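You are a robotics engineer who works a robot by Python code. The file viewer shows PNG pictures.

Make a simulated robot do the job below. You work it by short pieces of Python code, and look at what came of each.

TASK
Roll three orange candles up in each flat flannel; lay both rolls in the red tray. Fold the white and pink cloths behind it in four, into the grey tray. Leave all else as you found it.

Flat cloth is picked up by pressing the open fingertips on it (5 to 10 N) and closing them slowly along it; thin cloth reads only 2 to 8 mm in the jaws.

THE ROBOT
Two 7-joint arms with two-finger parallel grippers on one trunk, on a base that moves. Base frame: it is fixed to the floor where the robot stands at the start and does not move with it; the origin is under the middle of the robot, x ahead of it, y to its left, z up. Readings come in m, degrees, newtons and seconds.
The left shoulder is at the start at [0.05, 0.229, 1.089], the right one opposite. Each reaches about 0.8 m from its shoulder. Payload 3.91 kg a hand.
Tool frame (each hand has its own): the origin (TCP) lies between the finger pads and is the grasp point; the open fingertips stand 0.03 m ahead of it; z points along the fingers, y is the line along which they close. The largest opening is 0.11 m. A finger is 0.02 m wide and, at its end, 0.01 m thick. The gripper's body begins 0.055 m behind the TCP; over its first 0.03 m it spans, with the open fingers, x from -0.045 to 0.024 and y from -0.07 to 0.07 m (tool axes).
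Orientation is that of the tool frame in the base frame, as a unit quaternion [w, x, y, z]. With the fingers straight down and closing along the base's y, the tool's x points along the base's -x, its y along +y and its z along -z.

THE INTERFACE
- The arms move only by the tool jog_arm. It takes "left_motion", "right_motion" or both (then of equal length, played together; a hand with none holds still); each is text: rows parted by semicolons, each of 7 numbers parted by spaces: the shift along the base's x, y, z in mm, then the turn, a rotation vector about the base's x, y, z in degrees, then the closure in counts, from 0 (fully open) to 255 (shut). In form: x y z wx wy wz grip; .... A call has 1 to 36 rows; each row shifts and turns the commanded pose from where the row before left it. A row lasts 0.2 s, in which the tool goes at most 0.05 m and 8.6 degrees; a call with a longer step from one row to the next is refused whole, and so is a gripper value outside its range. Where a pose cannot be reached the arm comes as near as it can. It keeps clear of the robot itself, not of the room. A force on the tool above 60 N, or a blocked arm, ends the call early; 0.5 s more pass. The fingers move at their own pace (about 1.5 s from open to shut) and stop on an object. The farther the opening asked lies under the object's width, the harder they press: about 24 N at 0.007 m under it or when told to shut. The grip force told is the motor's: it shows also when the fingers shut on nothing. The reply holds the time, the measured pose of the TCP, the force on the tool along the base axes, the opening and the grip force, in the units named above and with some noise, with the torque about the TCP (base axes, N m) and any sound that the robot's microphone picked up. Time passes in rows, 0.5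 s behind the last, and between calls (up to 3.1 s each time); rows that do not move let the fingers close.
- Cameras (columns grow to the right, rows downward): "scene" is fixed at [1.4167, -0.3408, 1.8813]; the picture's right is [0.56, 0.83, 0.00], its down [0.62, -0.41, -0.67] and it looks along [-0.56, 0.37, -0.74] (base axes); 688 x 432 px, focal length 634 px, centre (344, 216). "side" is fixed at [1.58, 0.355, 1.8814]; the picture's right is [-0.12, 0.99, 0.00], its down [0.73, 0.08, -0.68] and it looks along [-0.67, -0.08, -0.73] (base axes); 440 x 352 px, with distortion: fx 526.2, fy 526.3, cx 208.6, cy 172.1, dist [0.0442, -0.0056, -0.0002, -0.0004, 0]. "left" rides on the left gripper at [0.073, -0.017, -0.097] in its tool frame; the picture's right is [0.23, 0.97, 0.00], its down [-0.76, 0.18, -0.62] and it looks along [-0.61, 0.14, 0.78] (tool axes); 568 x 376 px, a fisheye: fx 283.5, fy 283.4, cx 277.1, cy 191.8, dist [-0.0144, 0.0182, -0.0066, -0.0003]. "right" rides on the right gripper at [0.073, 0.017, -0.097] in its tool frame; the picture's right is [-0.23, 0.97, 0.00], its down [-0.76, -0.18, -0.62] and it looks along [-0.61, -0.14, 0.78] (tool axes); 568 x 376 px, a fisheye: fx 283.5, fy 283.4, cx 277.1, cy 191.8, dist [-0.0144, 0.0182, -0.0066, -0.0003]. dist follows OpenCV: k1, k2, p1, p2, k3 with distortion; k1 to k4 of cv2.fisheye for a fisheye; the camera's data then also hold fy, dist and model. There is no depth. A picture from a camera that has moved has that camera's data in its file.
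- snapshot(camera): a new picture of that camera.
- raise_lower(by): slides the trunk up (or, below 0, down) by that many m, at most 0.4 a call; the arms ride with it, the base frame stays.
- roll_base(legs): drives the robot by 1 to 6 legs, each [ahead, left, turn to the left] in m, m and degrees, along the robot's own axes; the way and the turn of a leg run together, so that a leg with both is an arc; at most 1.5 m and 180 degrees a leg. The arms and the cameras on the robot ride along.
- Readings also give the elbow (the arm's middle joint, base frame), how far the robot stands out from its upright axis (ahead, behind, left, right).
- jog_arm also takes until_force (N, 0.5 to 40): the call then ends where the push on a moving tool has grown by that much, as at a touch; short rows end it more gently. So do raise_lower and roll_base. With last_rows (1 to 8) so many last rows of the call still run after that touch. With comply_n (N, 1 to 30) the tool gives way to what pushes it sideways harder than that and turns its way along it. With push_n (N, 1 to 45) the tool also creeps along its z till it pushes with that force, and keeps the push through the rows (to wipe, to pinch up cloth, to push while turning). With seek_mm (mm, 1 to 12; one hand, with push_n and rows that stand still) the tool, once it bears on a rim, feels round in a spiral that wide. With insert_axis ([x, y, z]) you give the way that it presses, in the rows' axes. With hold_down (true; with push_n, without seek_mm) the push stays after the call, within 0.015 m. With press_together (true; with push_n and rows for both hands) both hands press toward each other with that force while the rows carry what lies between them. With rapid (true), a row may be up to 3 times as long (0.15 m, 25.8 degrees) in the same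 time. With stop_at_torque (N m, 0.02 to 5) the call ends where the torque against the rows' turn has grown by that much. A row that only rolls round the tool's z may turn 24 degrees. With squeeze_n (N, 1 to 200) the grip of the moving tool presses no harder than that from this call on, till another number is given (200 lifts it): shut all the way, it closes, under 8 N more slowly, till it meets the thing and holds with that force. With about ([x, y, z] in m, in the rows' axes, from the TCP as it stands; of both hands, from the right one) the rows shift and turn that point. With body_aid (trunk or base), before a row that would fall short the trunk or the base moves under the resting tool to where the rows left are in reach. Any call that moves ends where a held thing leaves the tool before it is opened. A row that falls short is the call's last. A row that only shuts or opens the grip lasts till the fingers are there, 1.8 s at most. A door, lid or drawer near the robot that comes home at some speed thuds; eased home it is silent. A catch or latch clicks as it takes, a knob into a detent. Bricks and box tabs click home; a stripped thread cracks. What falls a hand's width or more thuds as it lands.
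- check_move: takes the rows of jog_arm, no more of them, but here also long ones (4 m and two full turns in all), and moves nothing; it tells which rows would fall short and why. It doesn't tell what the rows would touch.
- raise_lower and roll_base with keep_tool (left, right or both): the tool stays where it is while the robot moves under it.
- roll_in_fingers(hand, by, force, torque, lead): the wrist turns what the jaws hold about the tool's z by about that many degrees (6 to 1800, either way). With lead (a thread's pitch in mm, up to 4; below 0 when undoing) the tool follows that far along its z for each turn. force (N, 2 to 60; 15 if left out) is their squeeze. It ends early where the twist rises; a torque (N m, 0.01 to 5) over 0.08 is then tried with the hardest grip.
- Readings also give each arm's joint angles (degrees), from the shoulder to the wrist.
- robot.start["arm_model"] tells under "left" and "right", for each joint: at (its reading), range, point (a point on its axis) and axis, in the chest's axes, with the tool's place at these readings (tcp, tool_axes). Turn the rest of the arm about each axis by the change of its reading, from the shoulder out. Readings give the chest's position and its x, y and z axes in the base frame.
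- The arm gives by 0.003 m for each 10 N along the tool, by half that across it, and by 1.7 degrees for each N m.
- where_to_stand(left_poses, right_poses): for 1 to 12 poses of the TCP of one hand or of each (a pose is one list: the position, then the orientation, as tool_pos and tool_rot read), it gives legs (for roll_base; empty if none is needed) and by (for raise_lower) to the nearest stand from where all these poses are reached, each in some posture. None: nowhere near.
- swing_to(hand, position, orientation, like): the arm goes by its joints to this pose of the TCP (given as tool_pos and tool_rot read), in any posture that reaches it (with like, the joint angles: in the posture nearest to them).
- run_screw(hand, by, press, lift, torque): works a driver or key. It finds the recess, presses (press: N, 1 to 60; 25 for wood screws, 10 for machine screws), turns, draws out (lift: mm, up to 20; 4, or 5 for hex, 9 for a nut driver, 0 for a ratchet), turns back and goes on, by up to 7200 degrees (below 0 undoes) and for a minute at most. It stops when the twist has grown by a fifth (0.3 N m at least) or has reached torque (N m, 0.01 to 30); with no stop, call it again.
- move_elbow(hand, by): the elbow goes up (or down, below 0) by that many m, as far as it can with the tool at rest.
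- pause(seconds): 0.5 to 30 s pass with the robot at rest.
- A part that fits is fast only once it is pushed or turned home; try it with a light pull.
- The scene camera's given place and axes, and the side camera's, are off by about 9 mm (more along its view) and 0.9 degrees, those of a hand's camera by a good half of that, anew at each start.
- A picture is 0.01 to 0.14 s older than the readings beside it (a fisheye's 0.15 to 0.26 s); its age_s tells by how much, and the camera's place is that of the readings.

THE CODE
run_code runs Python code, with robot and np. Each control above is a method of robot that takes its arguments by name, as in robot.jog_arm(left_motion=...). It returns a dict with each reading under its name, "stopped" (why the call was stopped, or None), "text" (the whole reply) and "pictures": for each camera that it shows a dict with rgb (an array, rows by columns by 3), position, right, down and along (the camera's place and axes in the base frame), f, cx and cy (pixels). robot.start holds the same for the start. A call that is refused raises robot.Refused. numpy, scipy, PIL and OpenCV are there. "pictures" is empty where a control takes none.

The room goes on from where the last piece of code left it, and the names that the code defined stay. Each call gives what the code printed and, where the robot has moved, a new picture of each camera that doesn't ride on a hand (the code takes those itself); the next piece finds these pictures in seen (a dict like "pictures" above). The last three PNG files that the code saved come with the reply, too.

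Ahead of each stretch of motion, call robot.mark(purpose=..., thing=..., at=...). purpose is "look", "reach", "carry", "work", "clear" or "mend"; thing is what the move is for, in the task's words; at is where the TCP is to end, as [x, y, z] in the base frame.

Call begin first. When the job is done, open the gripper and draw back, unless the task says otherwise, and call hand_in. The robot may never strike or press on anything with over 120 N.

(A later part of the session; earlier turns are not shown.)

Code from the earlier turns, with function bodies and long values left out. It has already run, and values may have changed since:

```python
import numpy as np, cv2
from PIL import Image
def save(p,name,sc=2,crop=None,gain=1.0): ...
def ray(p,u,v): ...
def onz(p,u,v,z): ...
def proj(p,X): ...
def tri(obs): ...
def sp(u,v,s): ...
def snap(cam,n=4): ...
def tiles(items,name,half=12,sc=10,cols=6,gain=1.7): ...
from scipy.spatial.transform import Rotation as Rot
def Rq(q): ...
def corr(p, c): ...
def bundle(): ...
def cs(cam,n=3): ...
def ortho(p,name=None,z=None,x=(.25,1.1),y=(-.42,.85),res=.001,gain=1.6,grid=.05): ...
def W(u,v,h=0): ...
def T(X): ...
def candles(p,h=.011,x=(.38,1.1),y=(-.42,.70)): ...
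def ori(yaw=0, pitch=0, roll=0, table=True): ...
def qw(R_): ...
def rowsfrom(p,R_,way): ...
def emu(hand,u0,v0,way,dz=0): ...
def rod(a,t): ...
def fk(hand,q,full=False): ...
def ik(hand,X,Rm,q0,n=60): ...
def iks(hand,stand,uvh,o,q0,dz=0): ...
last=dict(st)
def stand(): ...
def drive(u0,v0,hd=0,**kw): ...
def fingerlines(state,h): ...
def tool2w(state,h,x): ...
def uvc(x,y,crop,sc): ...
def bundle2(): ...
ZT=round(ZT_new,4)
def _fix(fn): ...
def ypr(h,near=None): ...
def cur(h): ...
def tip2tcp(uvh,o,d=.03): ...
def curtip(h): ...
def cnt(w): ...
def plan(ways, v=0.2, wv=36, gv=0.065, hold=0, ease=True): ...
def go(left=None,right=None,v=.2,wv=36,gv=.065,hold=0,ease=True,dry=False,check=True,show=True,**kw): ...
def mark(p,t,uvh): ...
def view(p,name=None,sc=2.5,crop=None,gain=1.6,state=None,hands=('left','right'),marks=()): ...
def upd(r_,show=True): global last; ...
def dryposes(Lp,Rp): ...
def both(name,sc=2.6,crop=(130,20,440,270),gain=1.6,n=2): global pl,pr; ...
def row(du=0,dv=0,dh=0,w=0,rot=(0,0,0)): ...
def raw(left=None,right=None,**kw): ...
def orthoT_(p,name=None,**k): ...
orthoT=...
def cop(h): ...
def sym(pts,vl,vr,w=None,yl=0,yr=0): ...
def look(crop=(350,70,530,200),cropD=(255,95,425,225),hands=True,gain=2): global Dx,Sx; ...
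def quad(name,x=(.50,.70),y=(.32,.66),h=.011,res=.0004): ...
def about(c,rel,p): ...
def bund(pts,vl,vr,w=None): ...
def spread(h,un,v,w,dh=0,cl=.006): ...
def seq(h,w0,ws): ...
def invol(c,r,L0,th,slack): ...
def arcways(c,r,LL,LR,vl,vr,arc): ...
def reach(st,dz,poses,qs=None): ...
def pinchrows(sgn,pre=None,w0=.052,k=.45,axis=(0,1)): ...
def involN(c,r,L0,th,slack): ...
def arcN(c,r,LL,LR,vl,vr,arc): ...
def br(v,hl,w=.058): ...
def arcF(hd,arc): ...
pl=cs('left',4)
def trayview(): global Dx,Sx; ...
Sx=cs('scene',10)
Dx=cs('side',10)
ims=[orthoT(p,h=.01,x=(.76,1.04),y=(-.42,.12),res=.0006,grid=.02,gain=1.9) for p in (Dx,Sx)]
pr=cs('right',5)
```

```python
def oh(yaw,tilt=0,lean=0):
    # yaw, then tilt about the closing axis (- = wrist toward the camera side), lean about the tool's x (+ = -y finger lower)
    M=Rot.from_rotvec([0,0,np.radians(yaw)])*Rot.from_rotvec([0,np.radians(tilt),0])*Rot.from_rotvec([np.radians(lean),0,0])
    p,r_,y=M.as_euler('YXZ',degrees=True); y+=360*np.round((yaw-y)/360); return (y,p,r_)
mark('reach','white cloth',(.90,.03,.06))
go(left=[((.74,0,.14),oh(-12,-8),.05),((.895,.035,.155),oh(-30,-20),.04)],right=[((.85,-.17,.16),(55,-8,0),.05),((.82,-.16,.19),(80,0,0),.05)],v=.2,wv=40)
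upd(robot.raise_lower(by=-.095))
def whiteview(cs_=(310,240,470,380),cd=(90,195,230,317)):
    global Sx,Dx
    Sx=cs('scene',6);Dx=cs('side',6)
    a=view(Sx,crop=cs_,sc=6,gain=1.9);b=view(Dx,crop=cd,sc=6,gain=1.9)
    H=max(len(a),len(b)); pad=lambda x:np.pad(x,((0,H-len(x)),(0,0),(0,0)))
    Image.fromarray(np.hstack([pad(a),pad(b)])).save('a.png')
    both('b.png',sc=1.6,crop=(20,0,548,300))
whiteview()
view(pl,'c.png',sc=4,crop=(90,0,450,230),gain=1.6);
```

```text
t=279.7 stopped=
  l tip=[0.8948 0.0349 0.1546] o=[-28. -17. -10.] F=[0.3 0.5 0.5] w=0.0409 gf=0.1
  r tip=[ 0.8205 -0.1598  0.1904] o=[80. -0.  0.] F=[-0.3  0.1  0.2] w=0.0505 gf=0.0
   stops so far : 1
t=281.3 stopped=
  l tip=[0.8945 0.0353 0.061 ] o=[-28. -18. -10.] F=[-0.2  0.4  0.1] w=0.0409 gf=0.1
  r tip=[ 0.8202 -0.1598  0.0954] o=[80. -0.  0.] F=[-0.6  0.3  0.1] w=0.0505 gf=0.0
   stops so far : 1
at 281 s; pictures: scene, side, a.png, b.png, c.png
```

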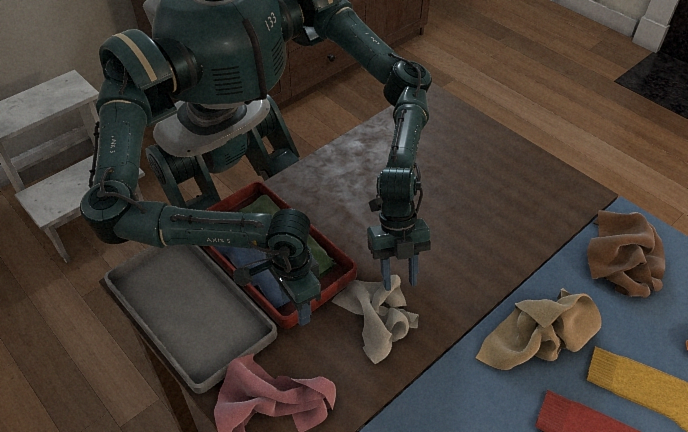

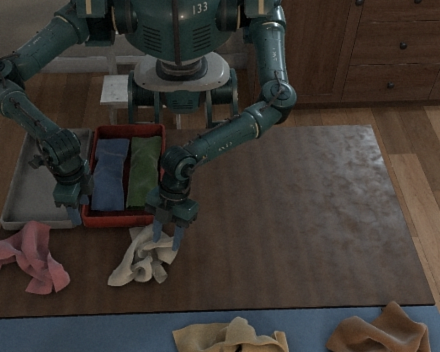

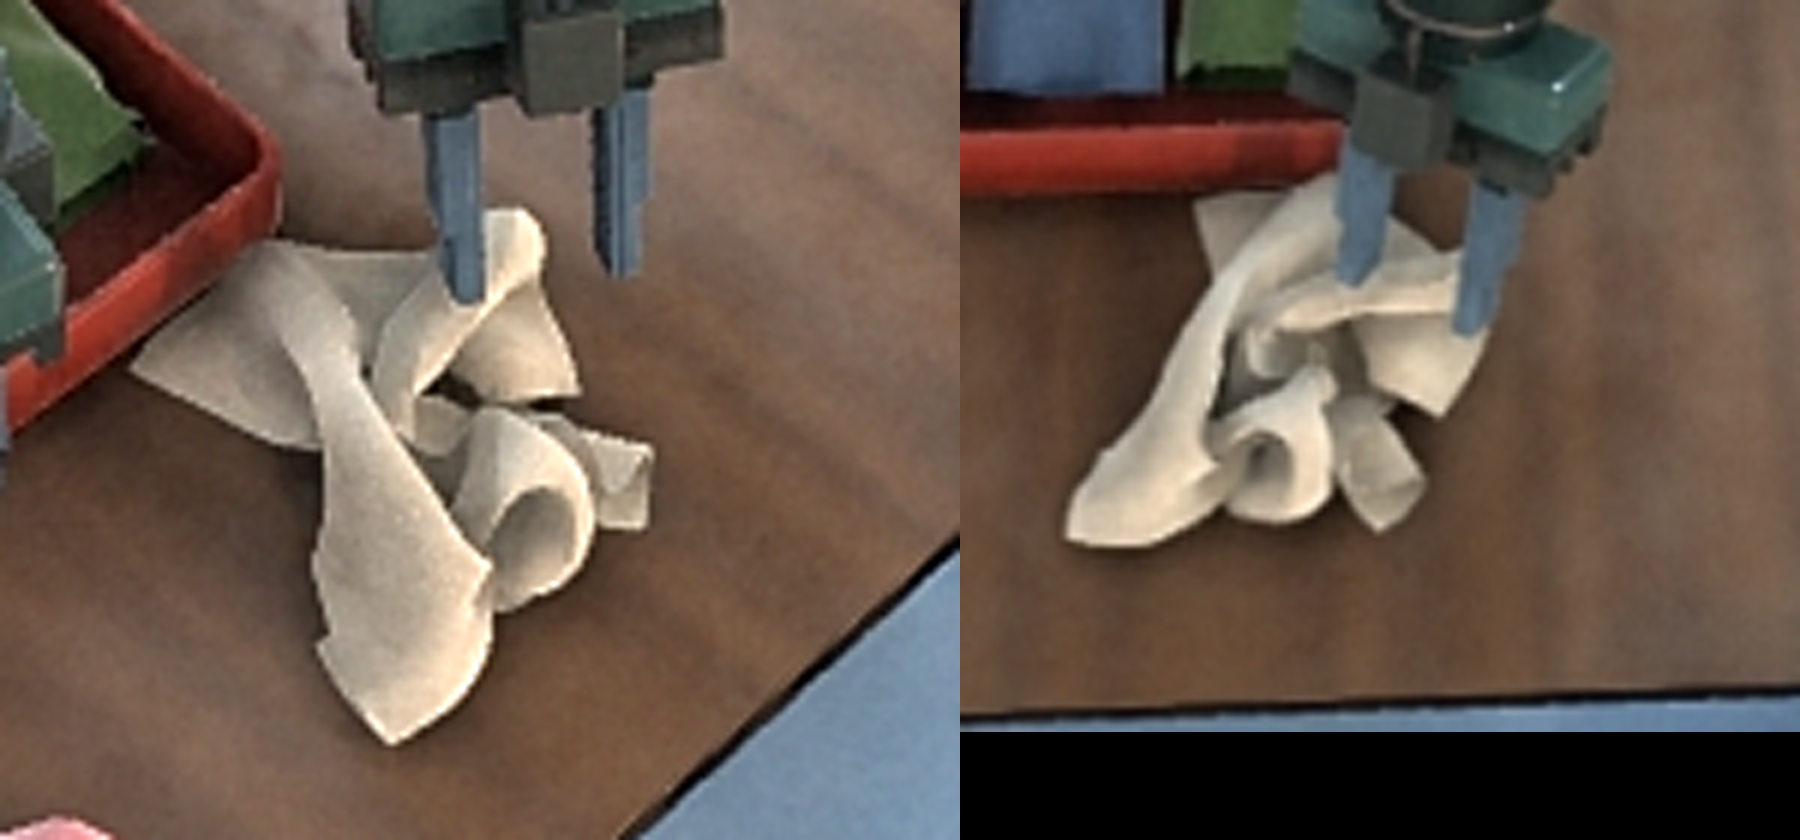

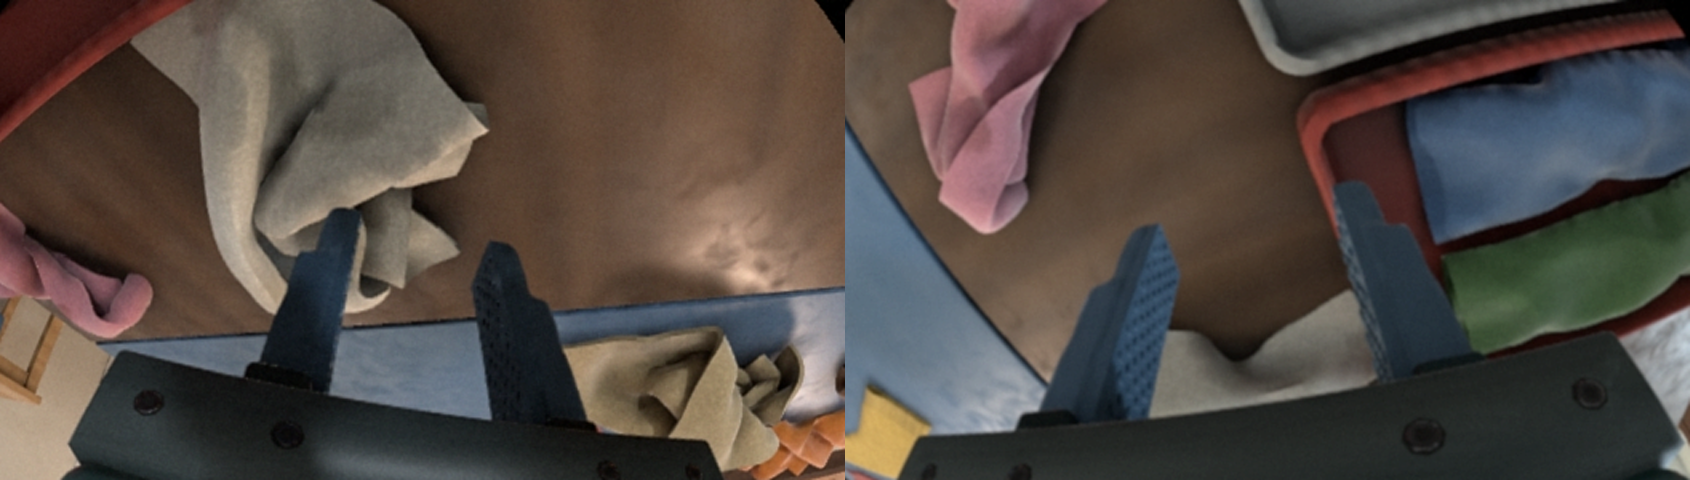

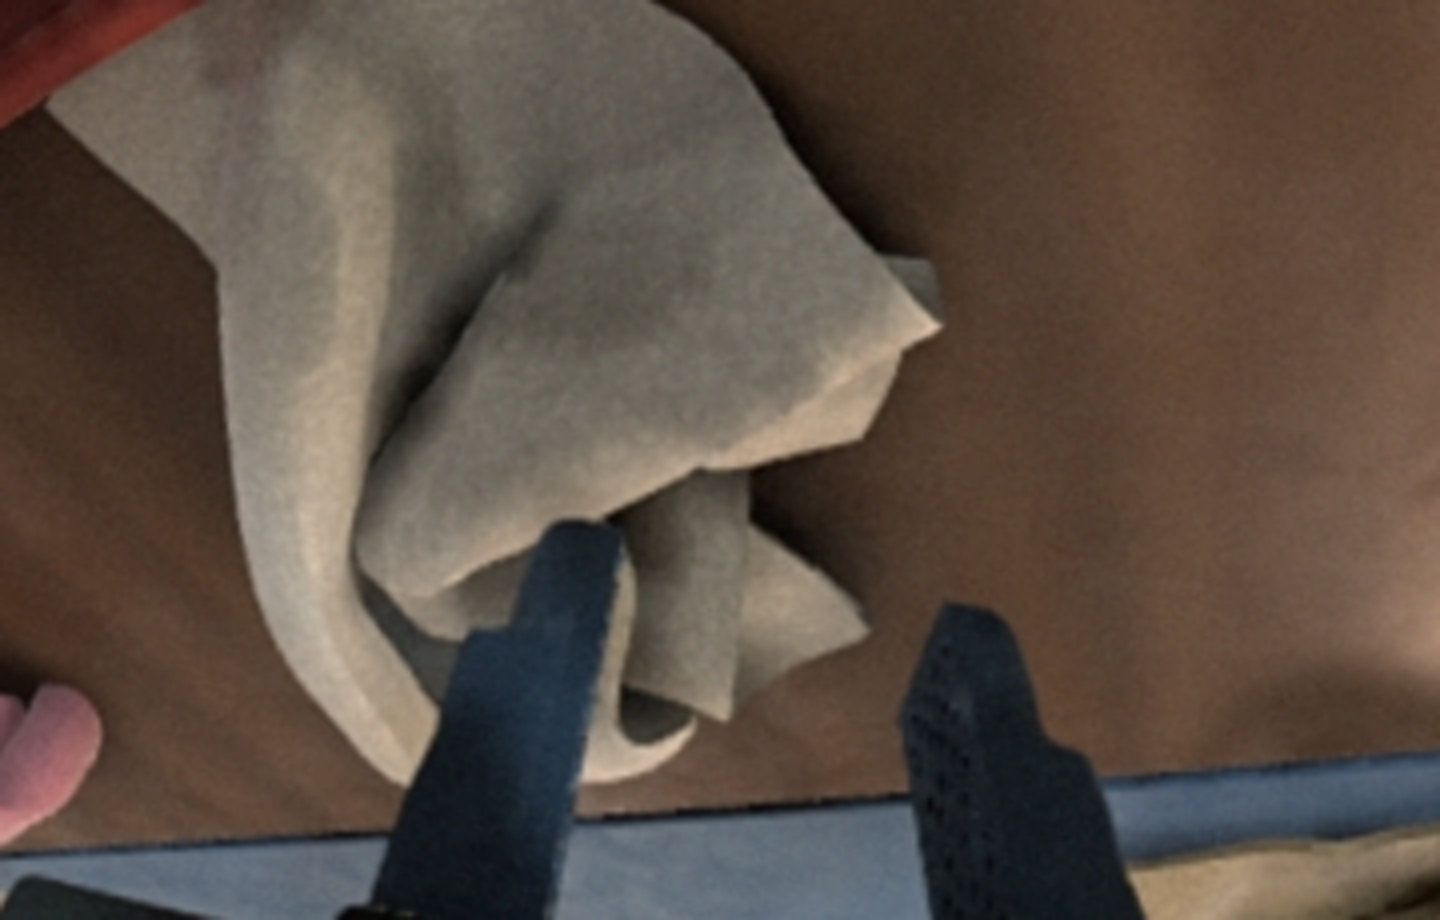

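```python
f=lambda x,y:(90+(x+.5)/4-.5,(y+.5)/4-.5)
print('B',T(onz(pl,*f(862,437),ZT+.007)).round(4))
print('edge',T(onz(pl,*f(935,260),ZT+.008)).round(4), T(onz(pl,*f(750,465),ZT+.010)).round(4))
g=lambda x,y:(310+(x+.5)/6-.5,240+(y+.5)/6-.5)
X,e=tri([(pl,*f(940,325)),(Sx,*g(535,215))]);print('R',T(X).round(4),e)
X,e=tri([(pl,*f(862,437)),(Sx,*g(581,394))]);print('B',T(X).round(4),e)
X,e=tri([(pl,*f(868,630)),(Sx,*g(655,447))]);print('C1',T(X).round(4),e)
X,e=tri([(pl,*f(728,720)),(Sx,*g(648,528))]);print('C2',T(X).round(4),e)
orthoT(pl,'c.png',h=.007,x=(.80,1.0),y=(-.10,.12),res=.0003,grid=.02,gain=1.6);
```

```text
B [0.9105 0.0443 0.007 ]
edge [0.8768 0.0636 0.008 ] [0.9102 0.0245 0.01  ]
R [0.8672 0.065  0.0389] [0.0001, 0.0001]
B [0.9136 0.0435 0.0034] [0.0, 0.0]
C1 [0.9501 0.0377 0.018 ] [0.0012, 0.0012]
C2 [0.9702 0.007  0.0235] [0.005, 0.005]
at 281 s; pictures: c.png
```

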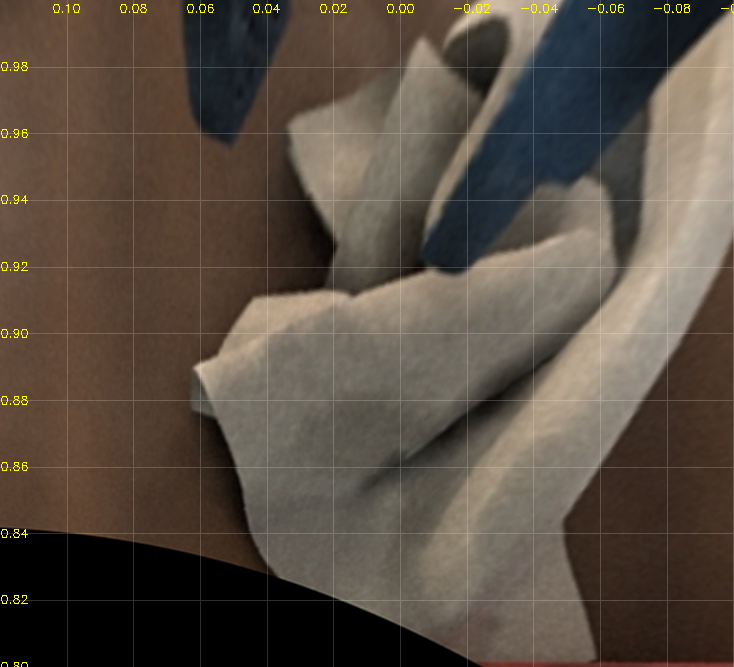

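```python
T0={h:np.array(last[h+'_ft_torque']) for h in('left','right')}
mark('work','white cloth',(.92,.063,.01))
go(left=[((.906,.036,.03),oh(-30,-20,-3),.014),((.9008,.0314,.0112),oh(-30,-20,-4),.014)],v=[.08,.04],gv=.06)
raw(left=[row(w=.014)]*3,push_n=6,squeeze_n=200)
print(cop('left'))
both('b.png',sc=2.6)
```

```text
t=283.0 stopped=
  l tip=[0.9011 0.0319 0.0101] o=[-29. -15. -13.] F=[0.2 0.1 0.5] w=0.0139 gf=0.1
  r tip=[ 0.8202 -0.16    0.095 ] o=[80. -0.  0.] F=[-0.6  0.1  0.3] w=0.0505 gf=0.0
   stops so far : 1
t=283.8 stopped=
  l tip=[0.9023 0.0311 0.0093] o=[-29. -16. -13.] F=[-1.2  0.8  5.9] w=0.0137 gf=0.0
  r tip=[ 0.8198 -0.1599  0.0952] o=[80. -0.  0.] F=[-0.5  0.1  0.2] w=0.0505 gf=0.1
   left_mean force : [-0.76, 0.72, 3.74]
   right_mean force : [-0.47, 0.22, 0.29]
   stops so far : 1
(array([-0.0005,  0.0131]), array([0.11, 0.04, 0.03]))
at 284 s; pictures: scene, side, b.png
```

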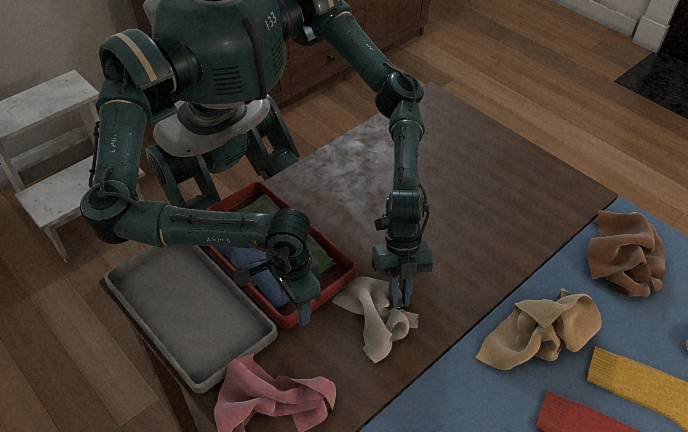

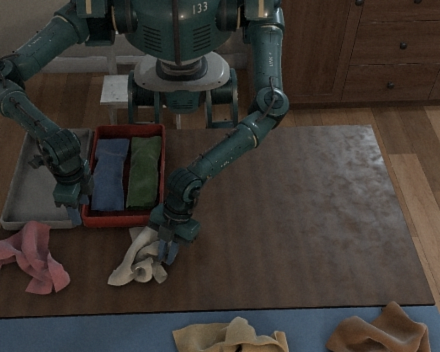

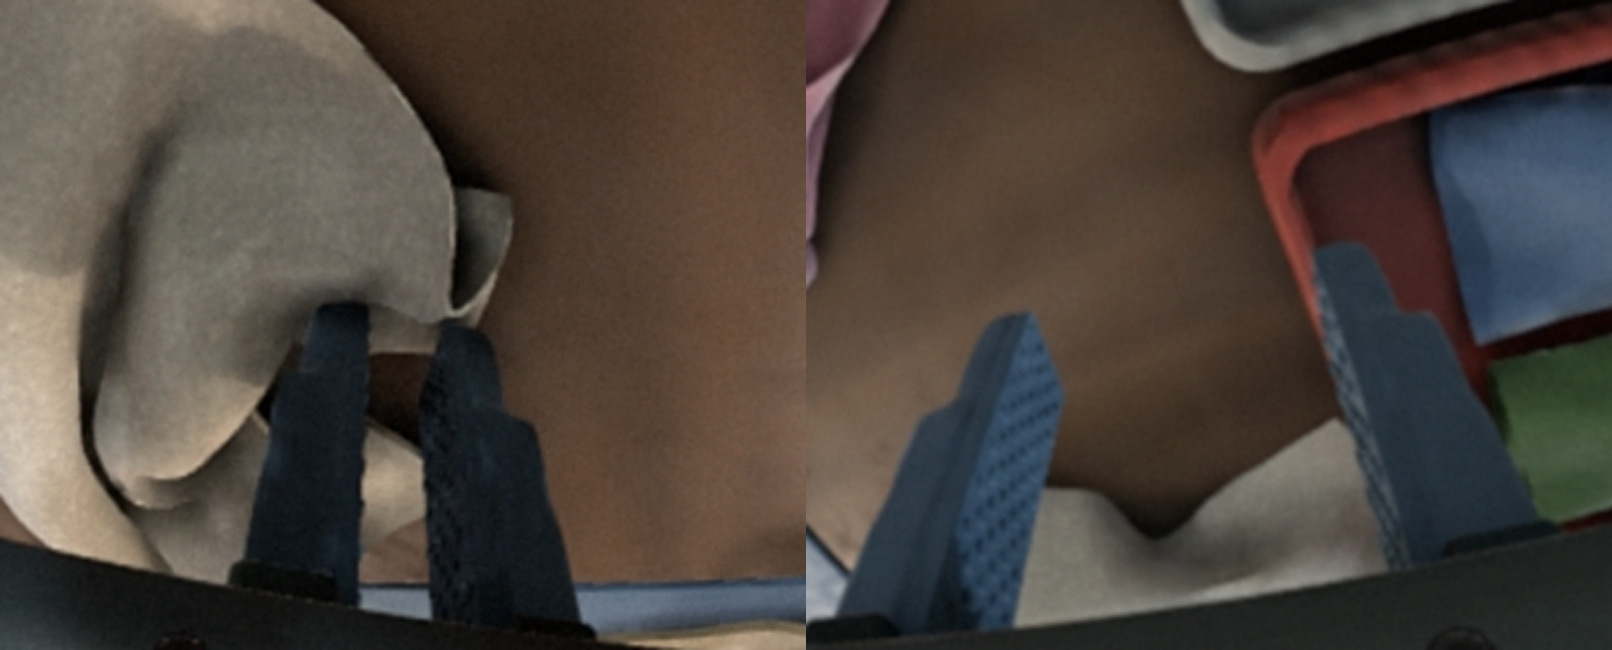

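```python
c=curtip('left'); e1=np.array([.5,.866,0]); e2=np.array([.866,-.5,0])
ways=[(c+e1*s+e2*t,oh(-30,-20,l),w) for s,t,l,w in((.014,.002,-4,.02),(.028,.004,-3.5,.036),(.042,.005,-3,.052))]
go(left=ways,v=.04,gv=.035,push_n=6)
whiteview()
view(pl,'c.png',sc=4,crop=(90,0,450,230),gain=1.6);
```

```text
t=285.8 stopped=
  l tip=[0.9272 0.063  0.0105] o=[-29. -16. -13.] F=[-1.1 -1.   6.4] w=0.0515 gf=0.0
  r tip=[ 0.8197 -0.1601  0.0953] o=[80. -0.  0.] F=[-0.5  0.2  0.1] w=0.0505 gf=0.1
   stops so far : 1
at 286 s; pictures: scene, side, a.png, b.png, c.png
```

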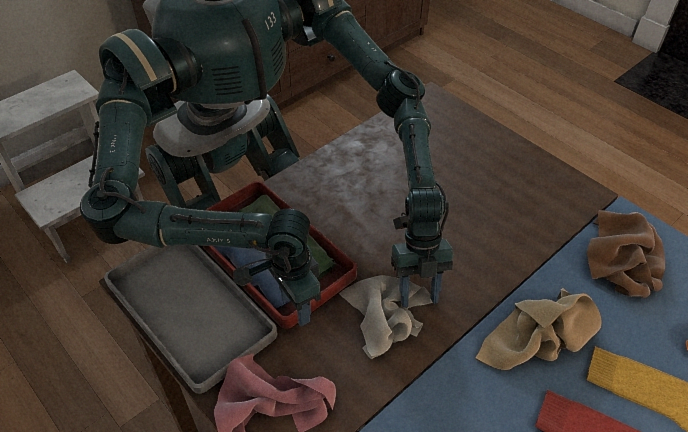

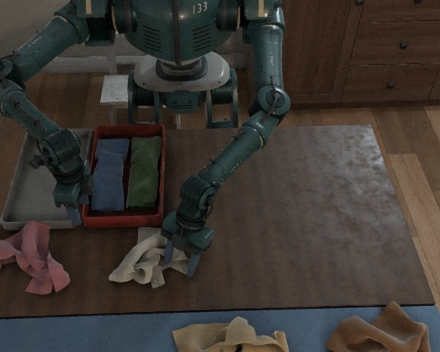

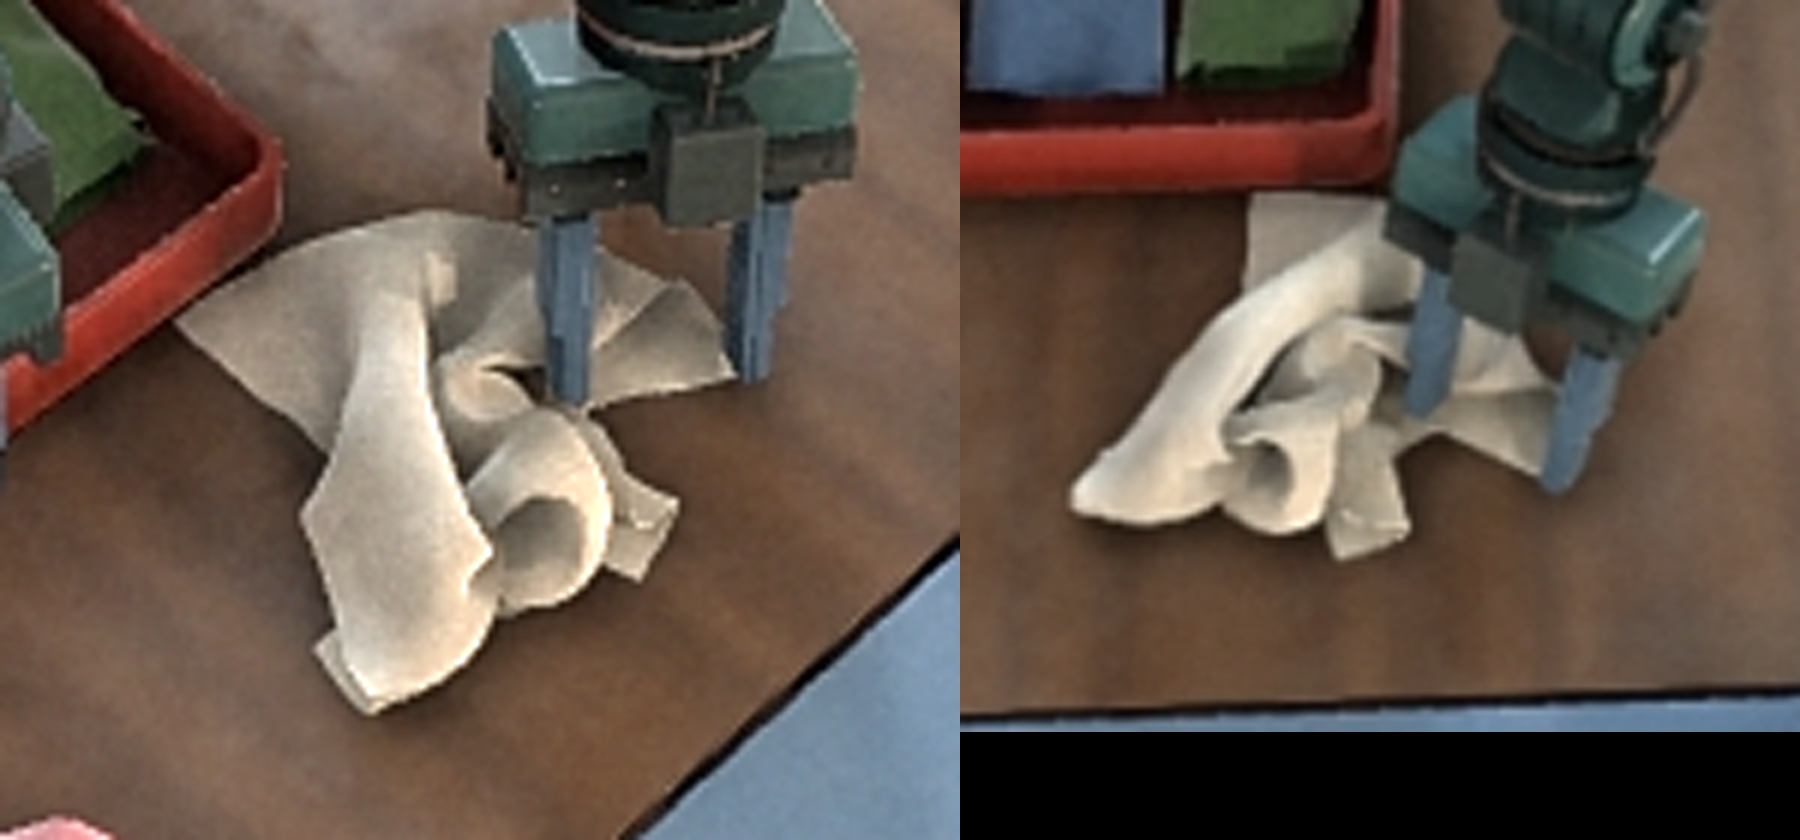

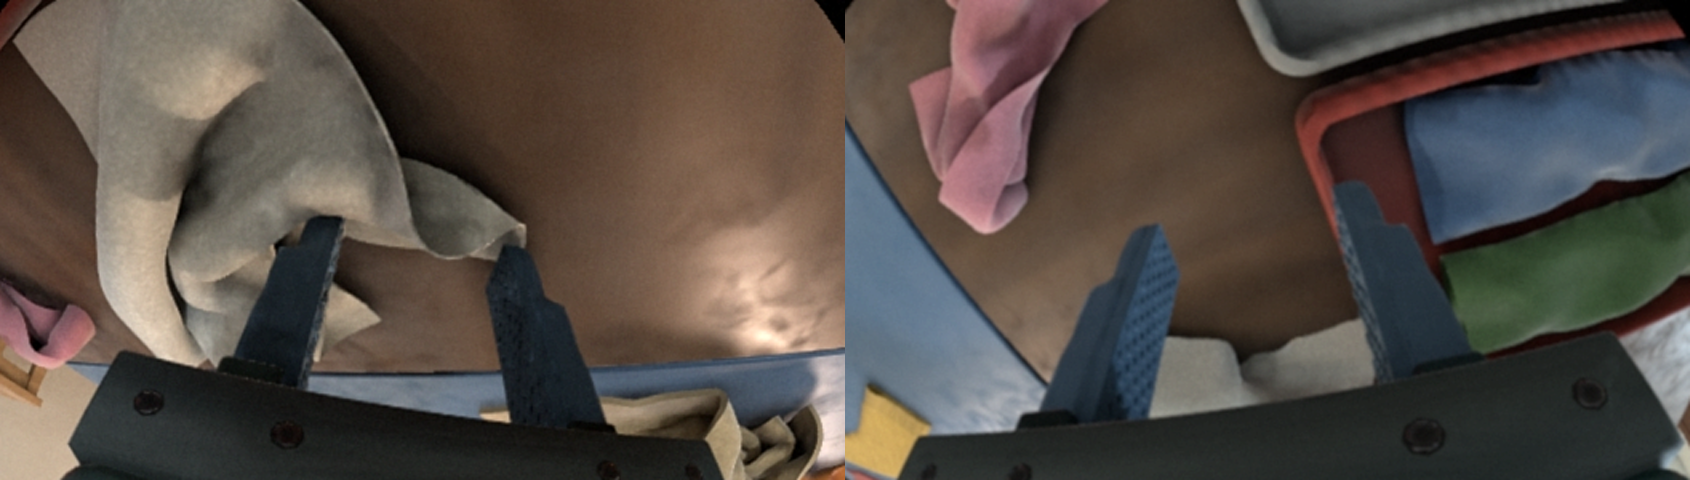

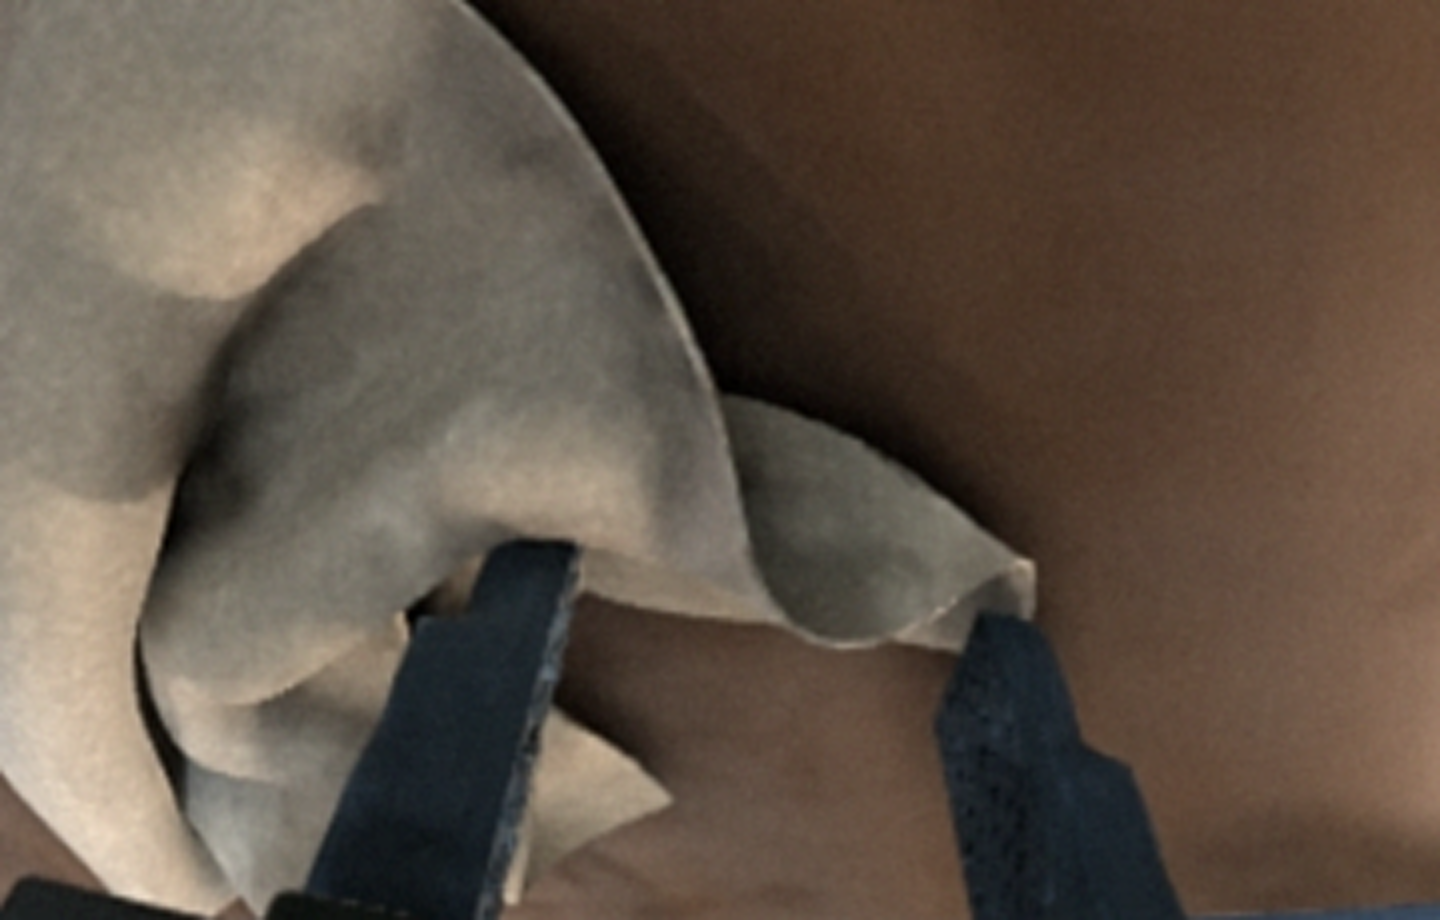

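```python
ax=np.array([.866,-.5,0])
raw(left=[row(w=.052,rot=ax*1.5),row(w=.052,rot=ax*1.5),row(w=.052),row(w=.052)],push_n=8)
c_,t_=cop('left'); print(c_,t_,'along closing axis',c_@[.5,.866])
both('b.png',sc=2.6)
```

```text
t=286.8 stopped=
  l tip=[0.9282 0.0641 0.0093] o=[-29. -17. -11.] F=[-0.4 -0.9  7.7] w=0.0517 gf=0.1
  r tip=[ 0.8196 -0.16    0.0954] o=[80. -0.  0.] F=[-0.5  0.3  0.1] w=0.0505 gf=0.0
   left_mean force : [-0.5, -1.01, 6.69]
   right_mean force : [-0.41, 0.28, 0.2]
   stops so far : 1
[-0.0035  0.0014] [-0.01  0.04  0.03] along closing axis -0.0005376000000000001
at 287 s; pictures: scene, side, b.png
```

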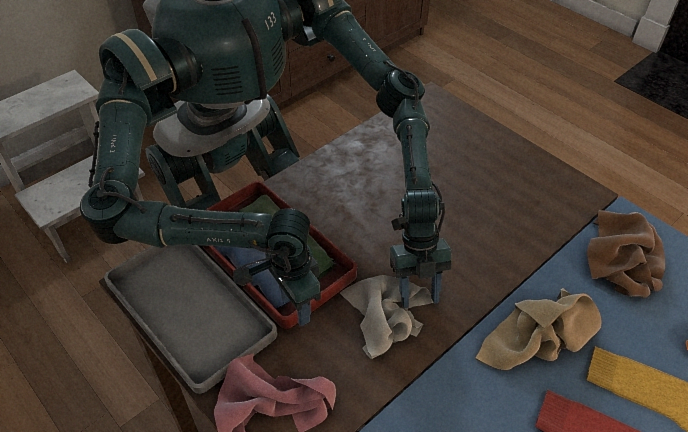

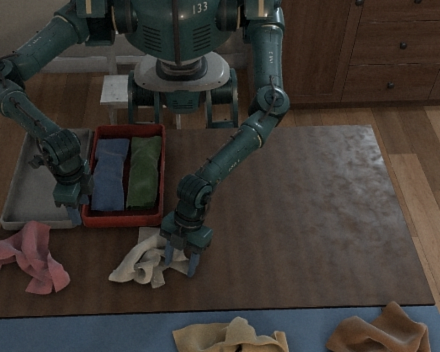

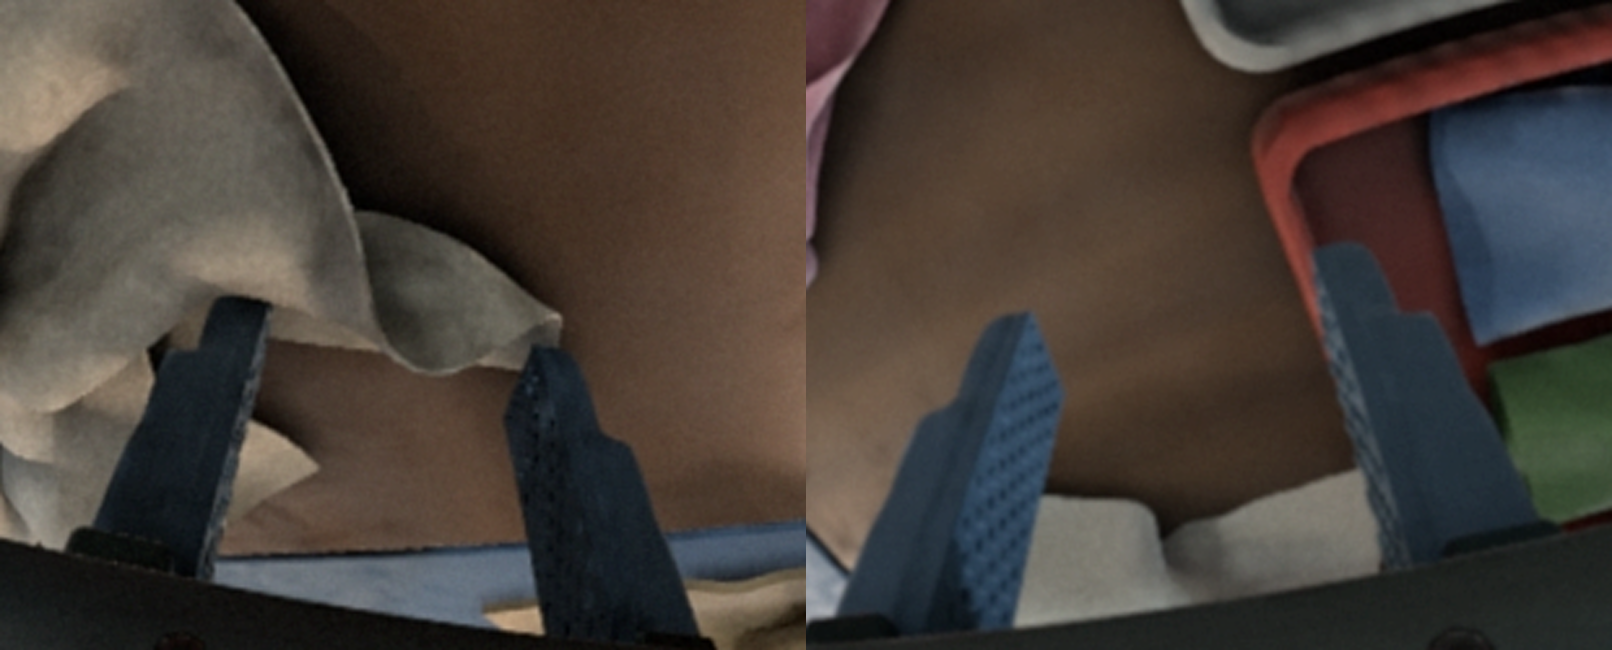

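```python
def pinch2(w0=.052,shift=(0,0),step=.006,endw=.0135):
    # rows that close stepwise; the tiny wiggle keeps them 0.2 s rows
    rows=[];p=w0;a=np.array(shift,float)
    if not a.any(): a=np.array([.02,0])
    while p-step>=endw:
        p-=step; rows.append(row(du=a[0]*step,dv=a[1]*step,w=p))
    d=p-.002
    rows+=[row(du=a[0]*d*.8,dv=a[1]*d*.8,w=0),row(du=a[0]*d*.2,dv=a[1]*d*.2,w=0),row(w=0),row(w=0)]
    return rows
raw(left=pinch2(shift=(.1,.17)),push_n=8)
whiteview()
view(pl,'c.png',sc=4,crop=(90,0,450,230),gain=1.6);
```

```text
t=289.2 stopped=
  l tip=[0.9342 0.0715 0.0093] o=[-30. -17. -11.] F=[-1.7 -1.3  9.9] w=0.0057 gf=3.7
  r tip=[ 0.8196 -0.1599  0.0958] o=[80. -0.  0.] F=[-0.4  0.4  0.4] w=0.0505 gf=0.1
   left_mean force : [-0.87, -1.39, 8.93]
   right_mean force : [-0.44, 0.3, 0.38]
   stops so far : 1
at 289 s; pictures: scene, side, a.png, b.png, c.png
```

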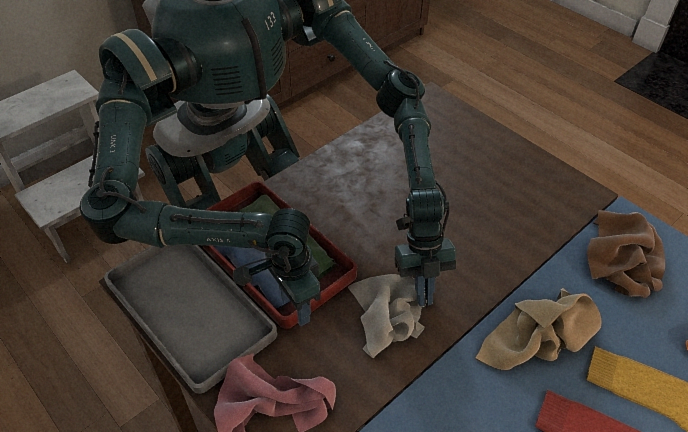

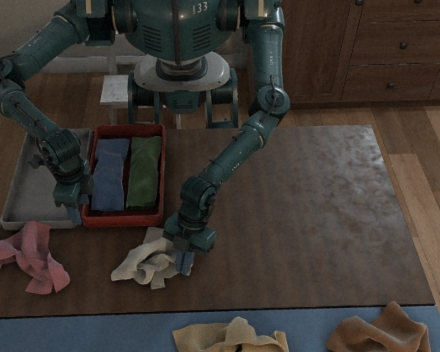

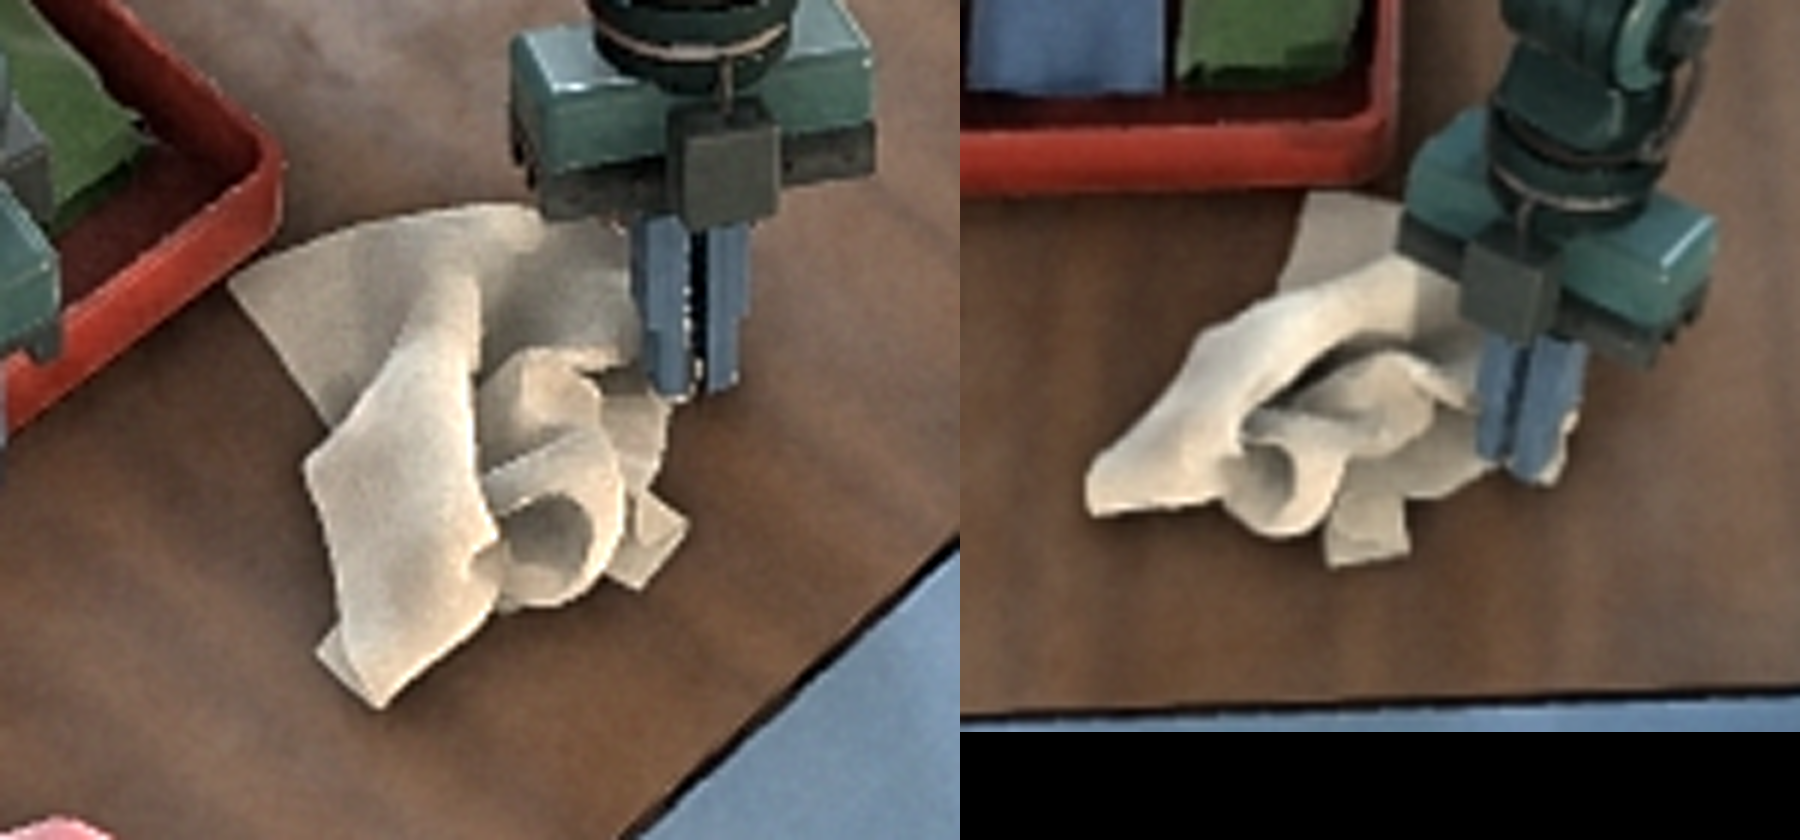

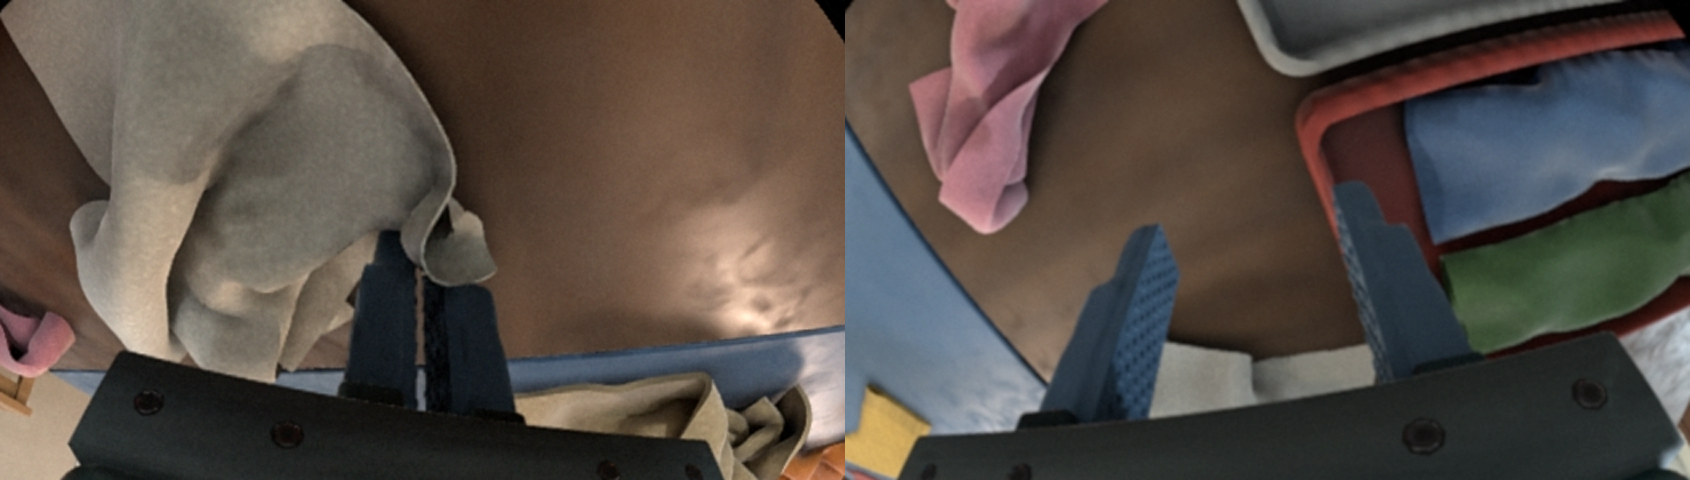

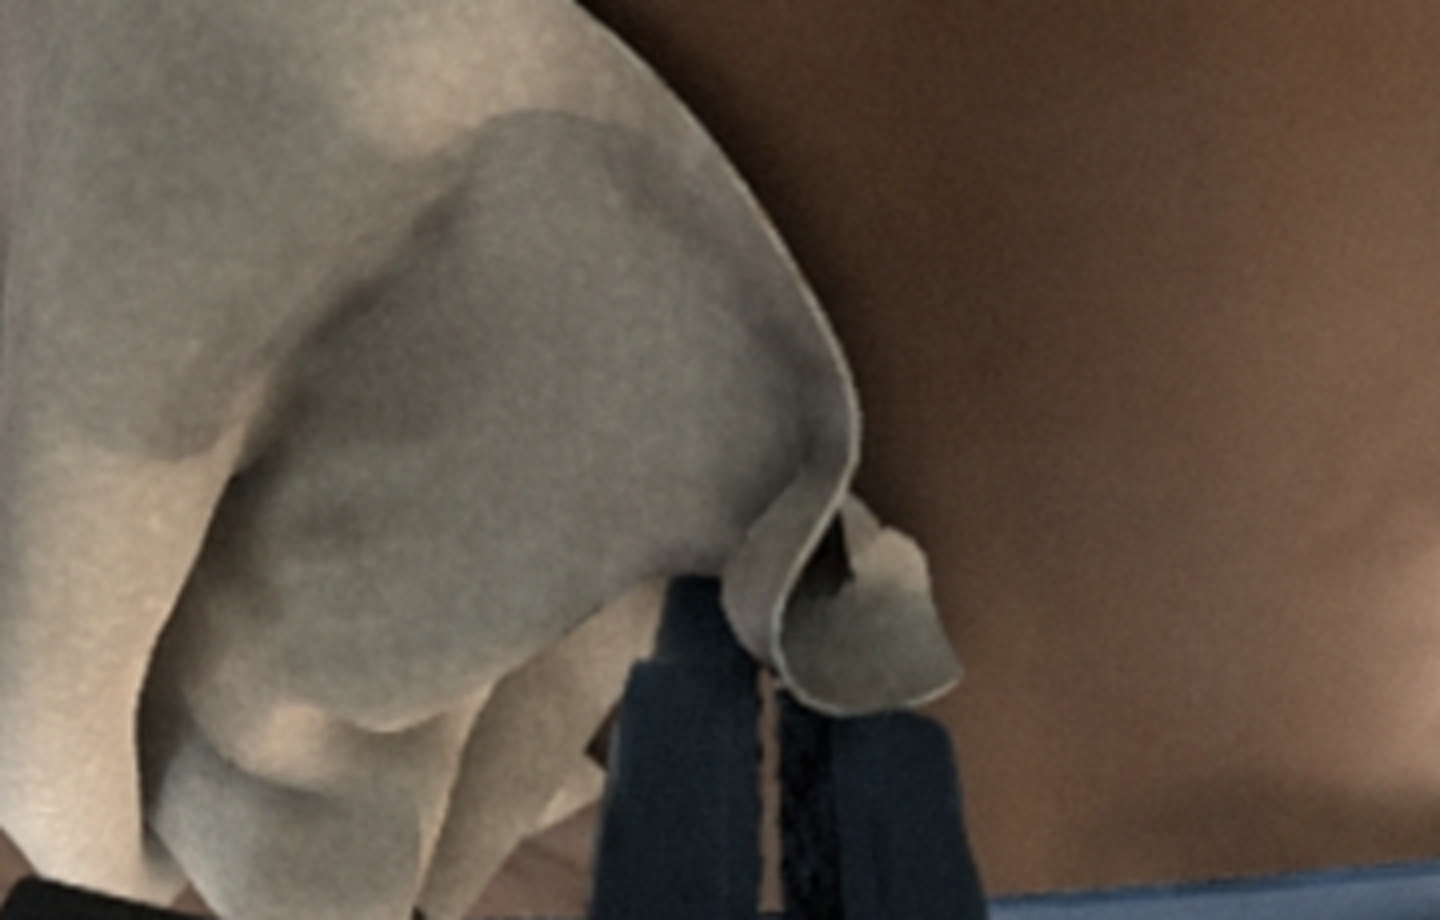

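```python
raw(left=[row(dh=.0015,w=0),row(dh=.001,w=0),row(dh=.001,w=0)])
if last['left_grip_width']>.0012 and last['left_gripper_force']>15:
    mark('work','white cloth',(.885,.27,.03))
    go(left=[((.932,.085,.032),oh(-22,-20),0),((.915,.17,.04),oh(20,-16),0),((.885,.27,.03),oh(68,-10),0)],v=.12,wv=40)
whiteview(cs_=(310,190,510,370),cd=(100,190,270,317))
```

```text
t=290.0 stopped=
  l tip=[0.9344 0.0731 0.0095] o=[-30. -17. -10.] F=[0.7 0.2 3.5] w=0.0020 gf=23.7
  r tip=[ 0.8203 -0.1598  0.0953] o=[80. -0.  0.] F=[-0.5  0.3  0.5] w=0.0505 gf=0.1
   stops so far : 1
t=293.2 stopped=
  l tip=[0.8842 0.2712 0.0279] o=[68. -3. 10.] F=[-0.2  0.5  0.4] w=0.0020 gf=24.4
  r tip=[ 0.8204 -0.1599  0.0951] o=[80. -0.  0.] F=[-0.8  0.2  0.5] w=0.0505 gf=0.0
   stops so far : 1
at 293 s; pictures: scene, side, b.png
```

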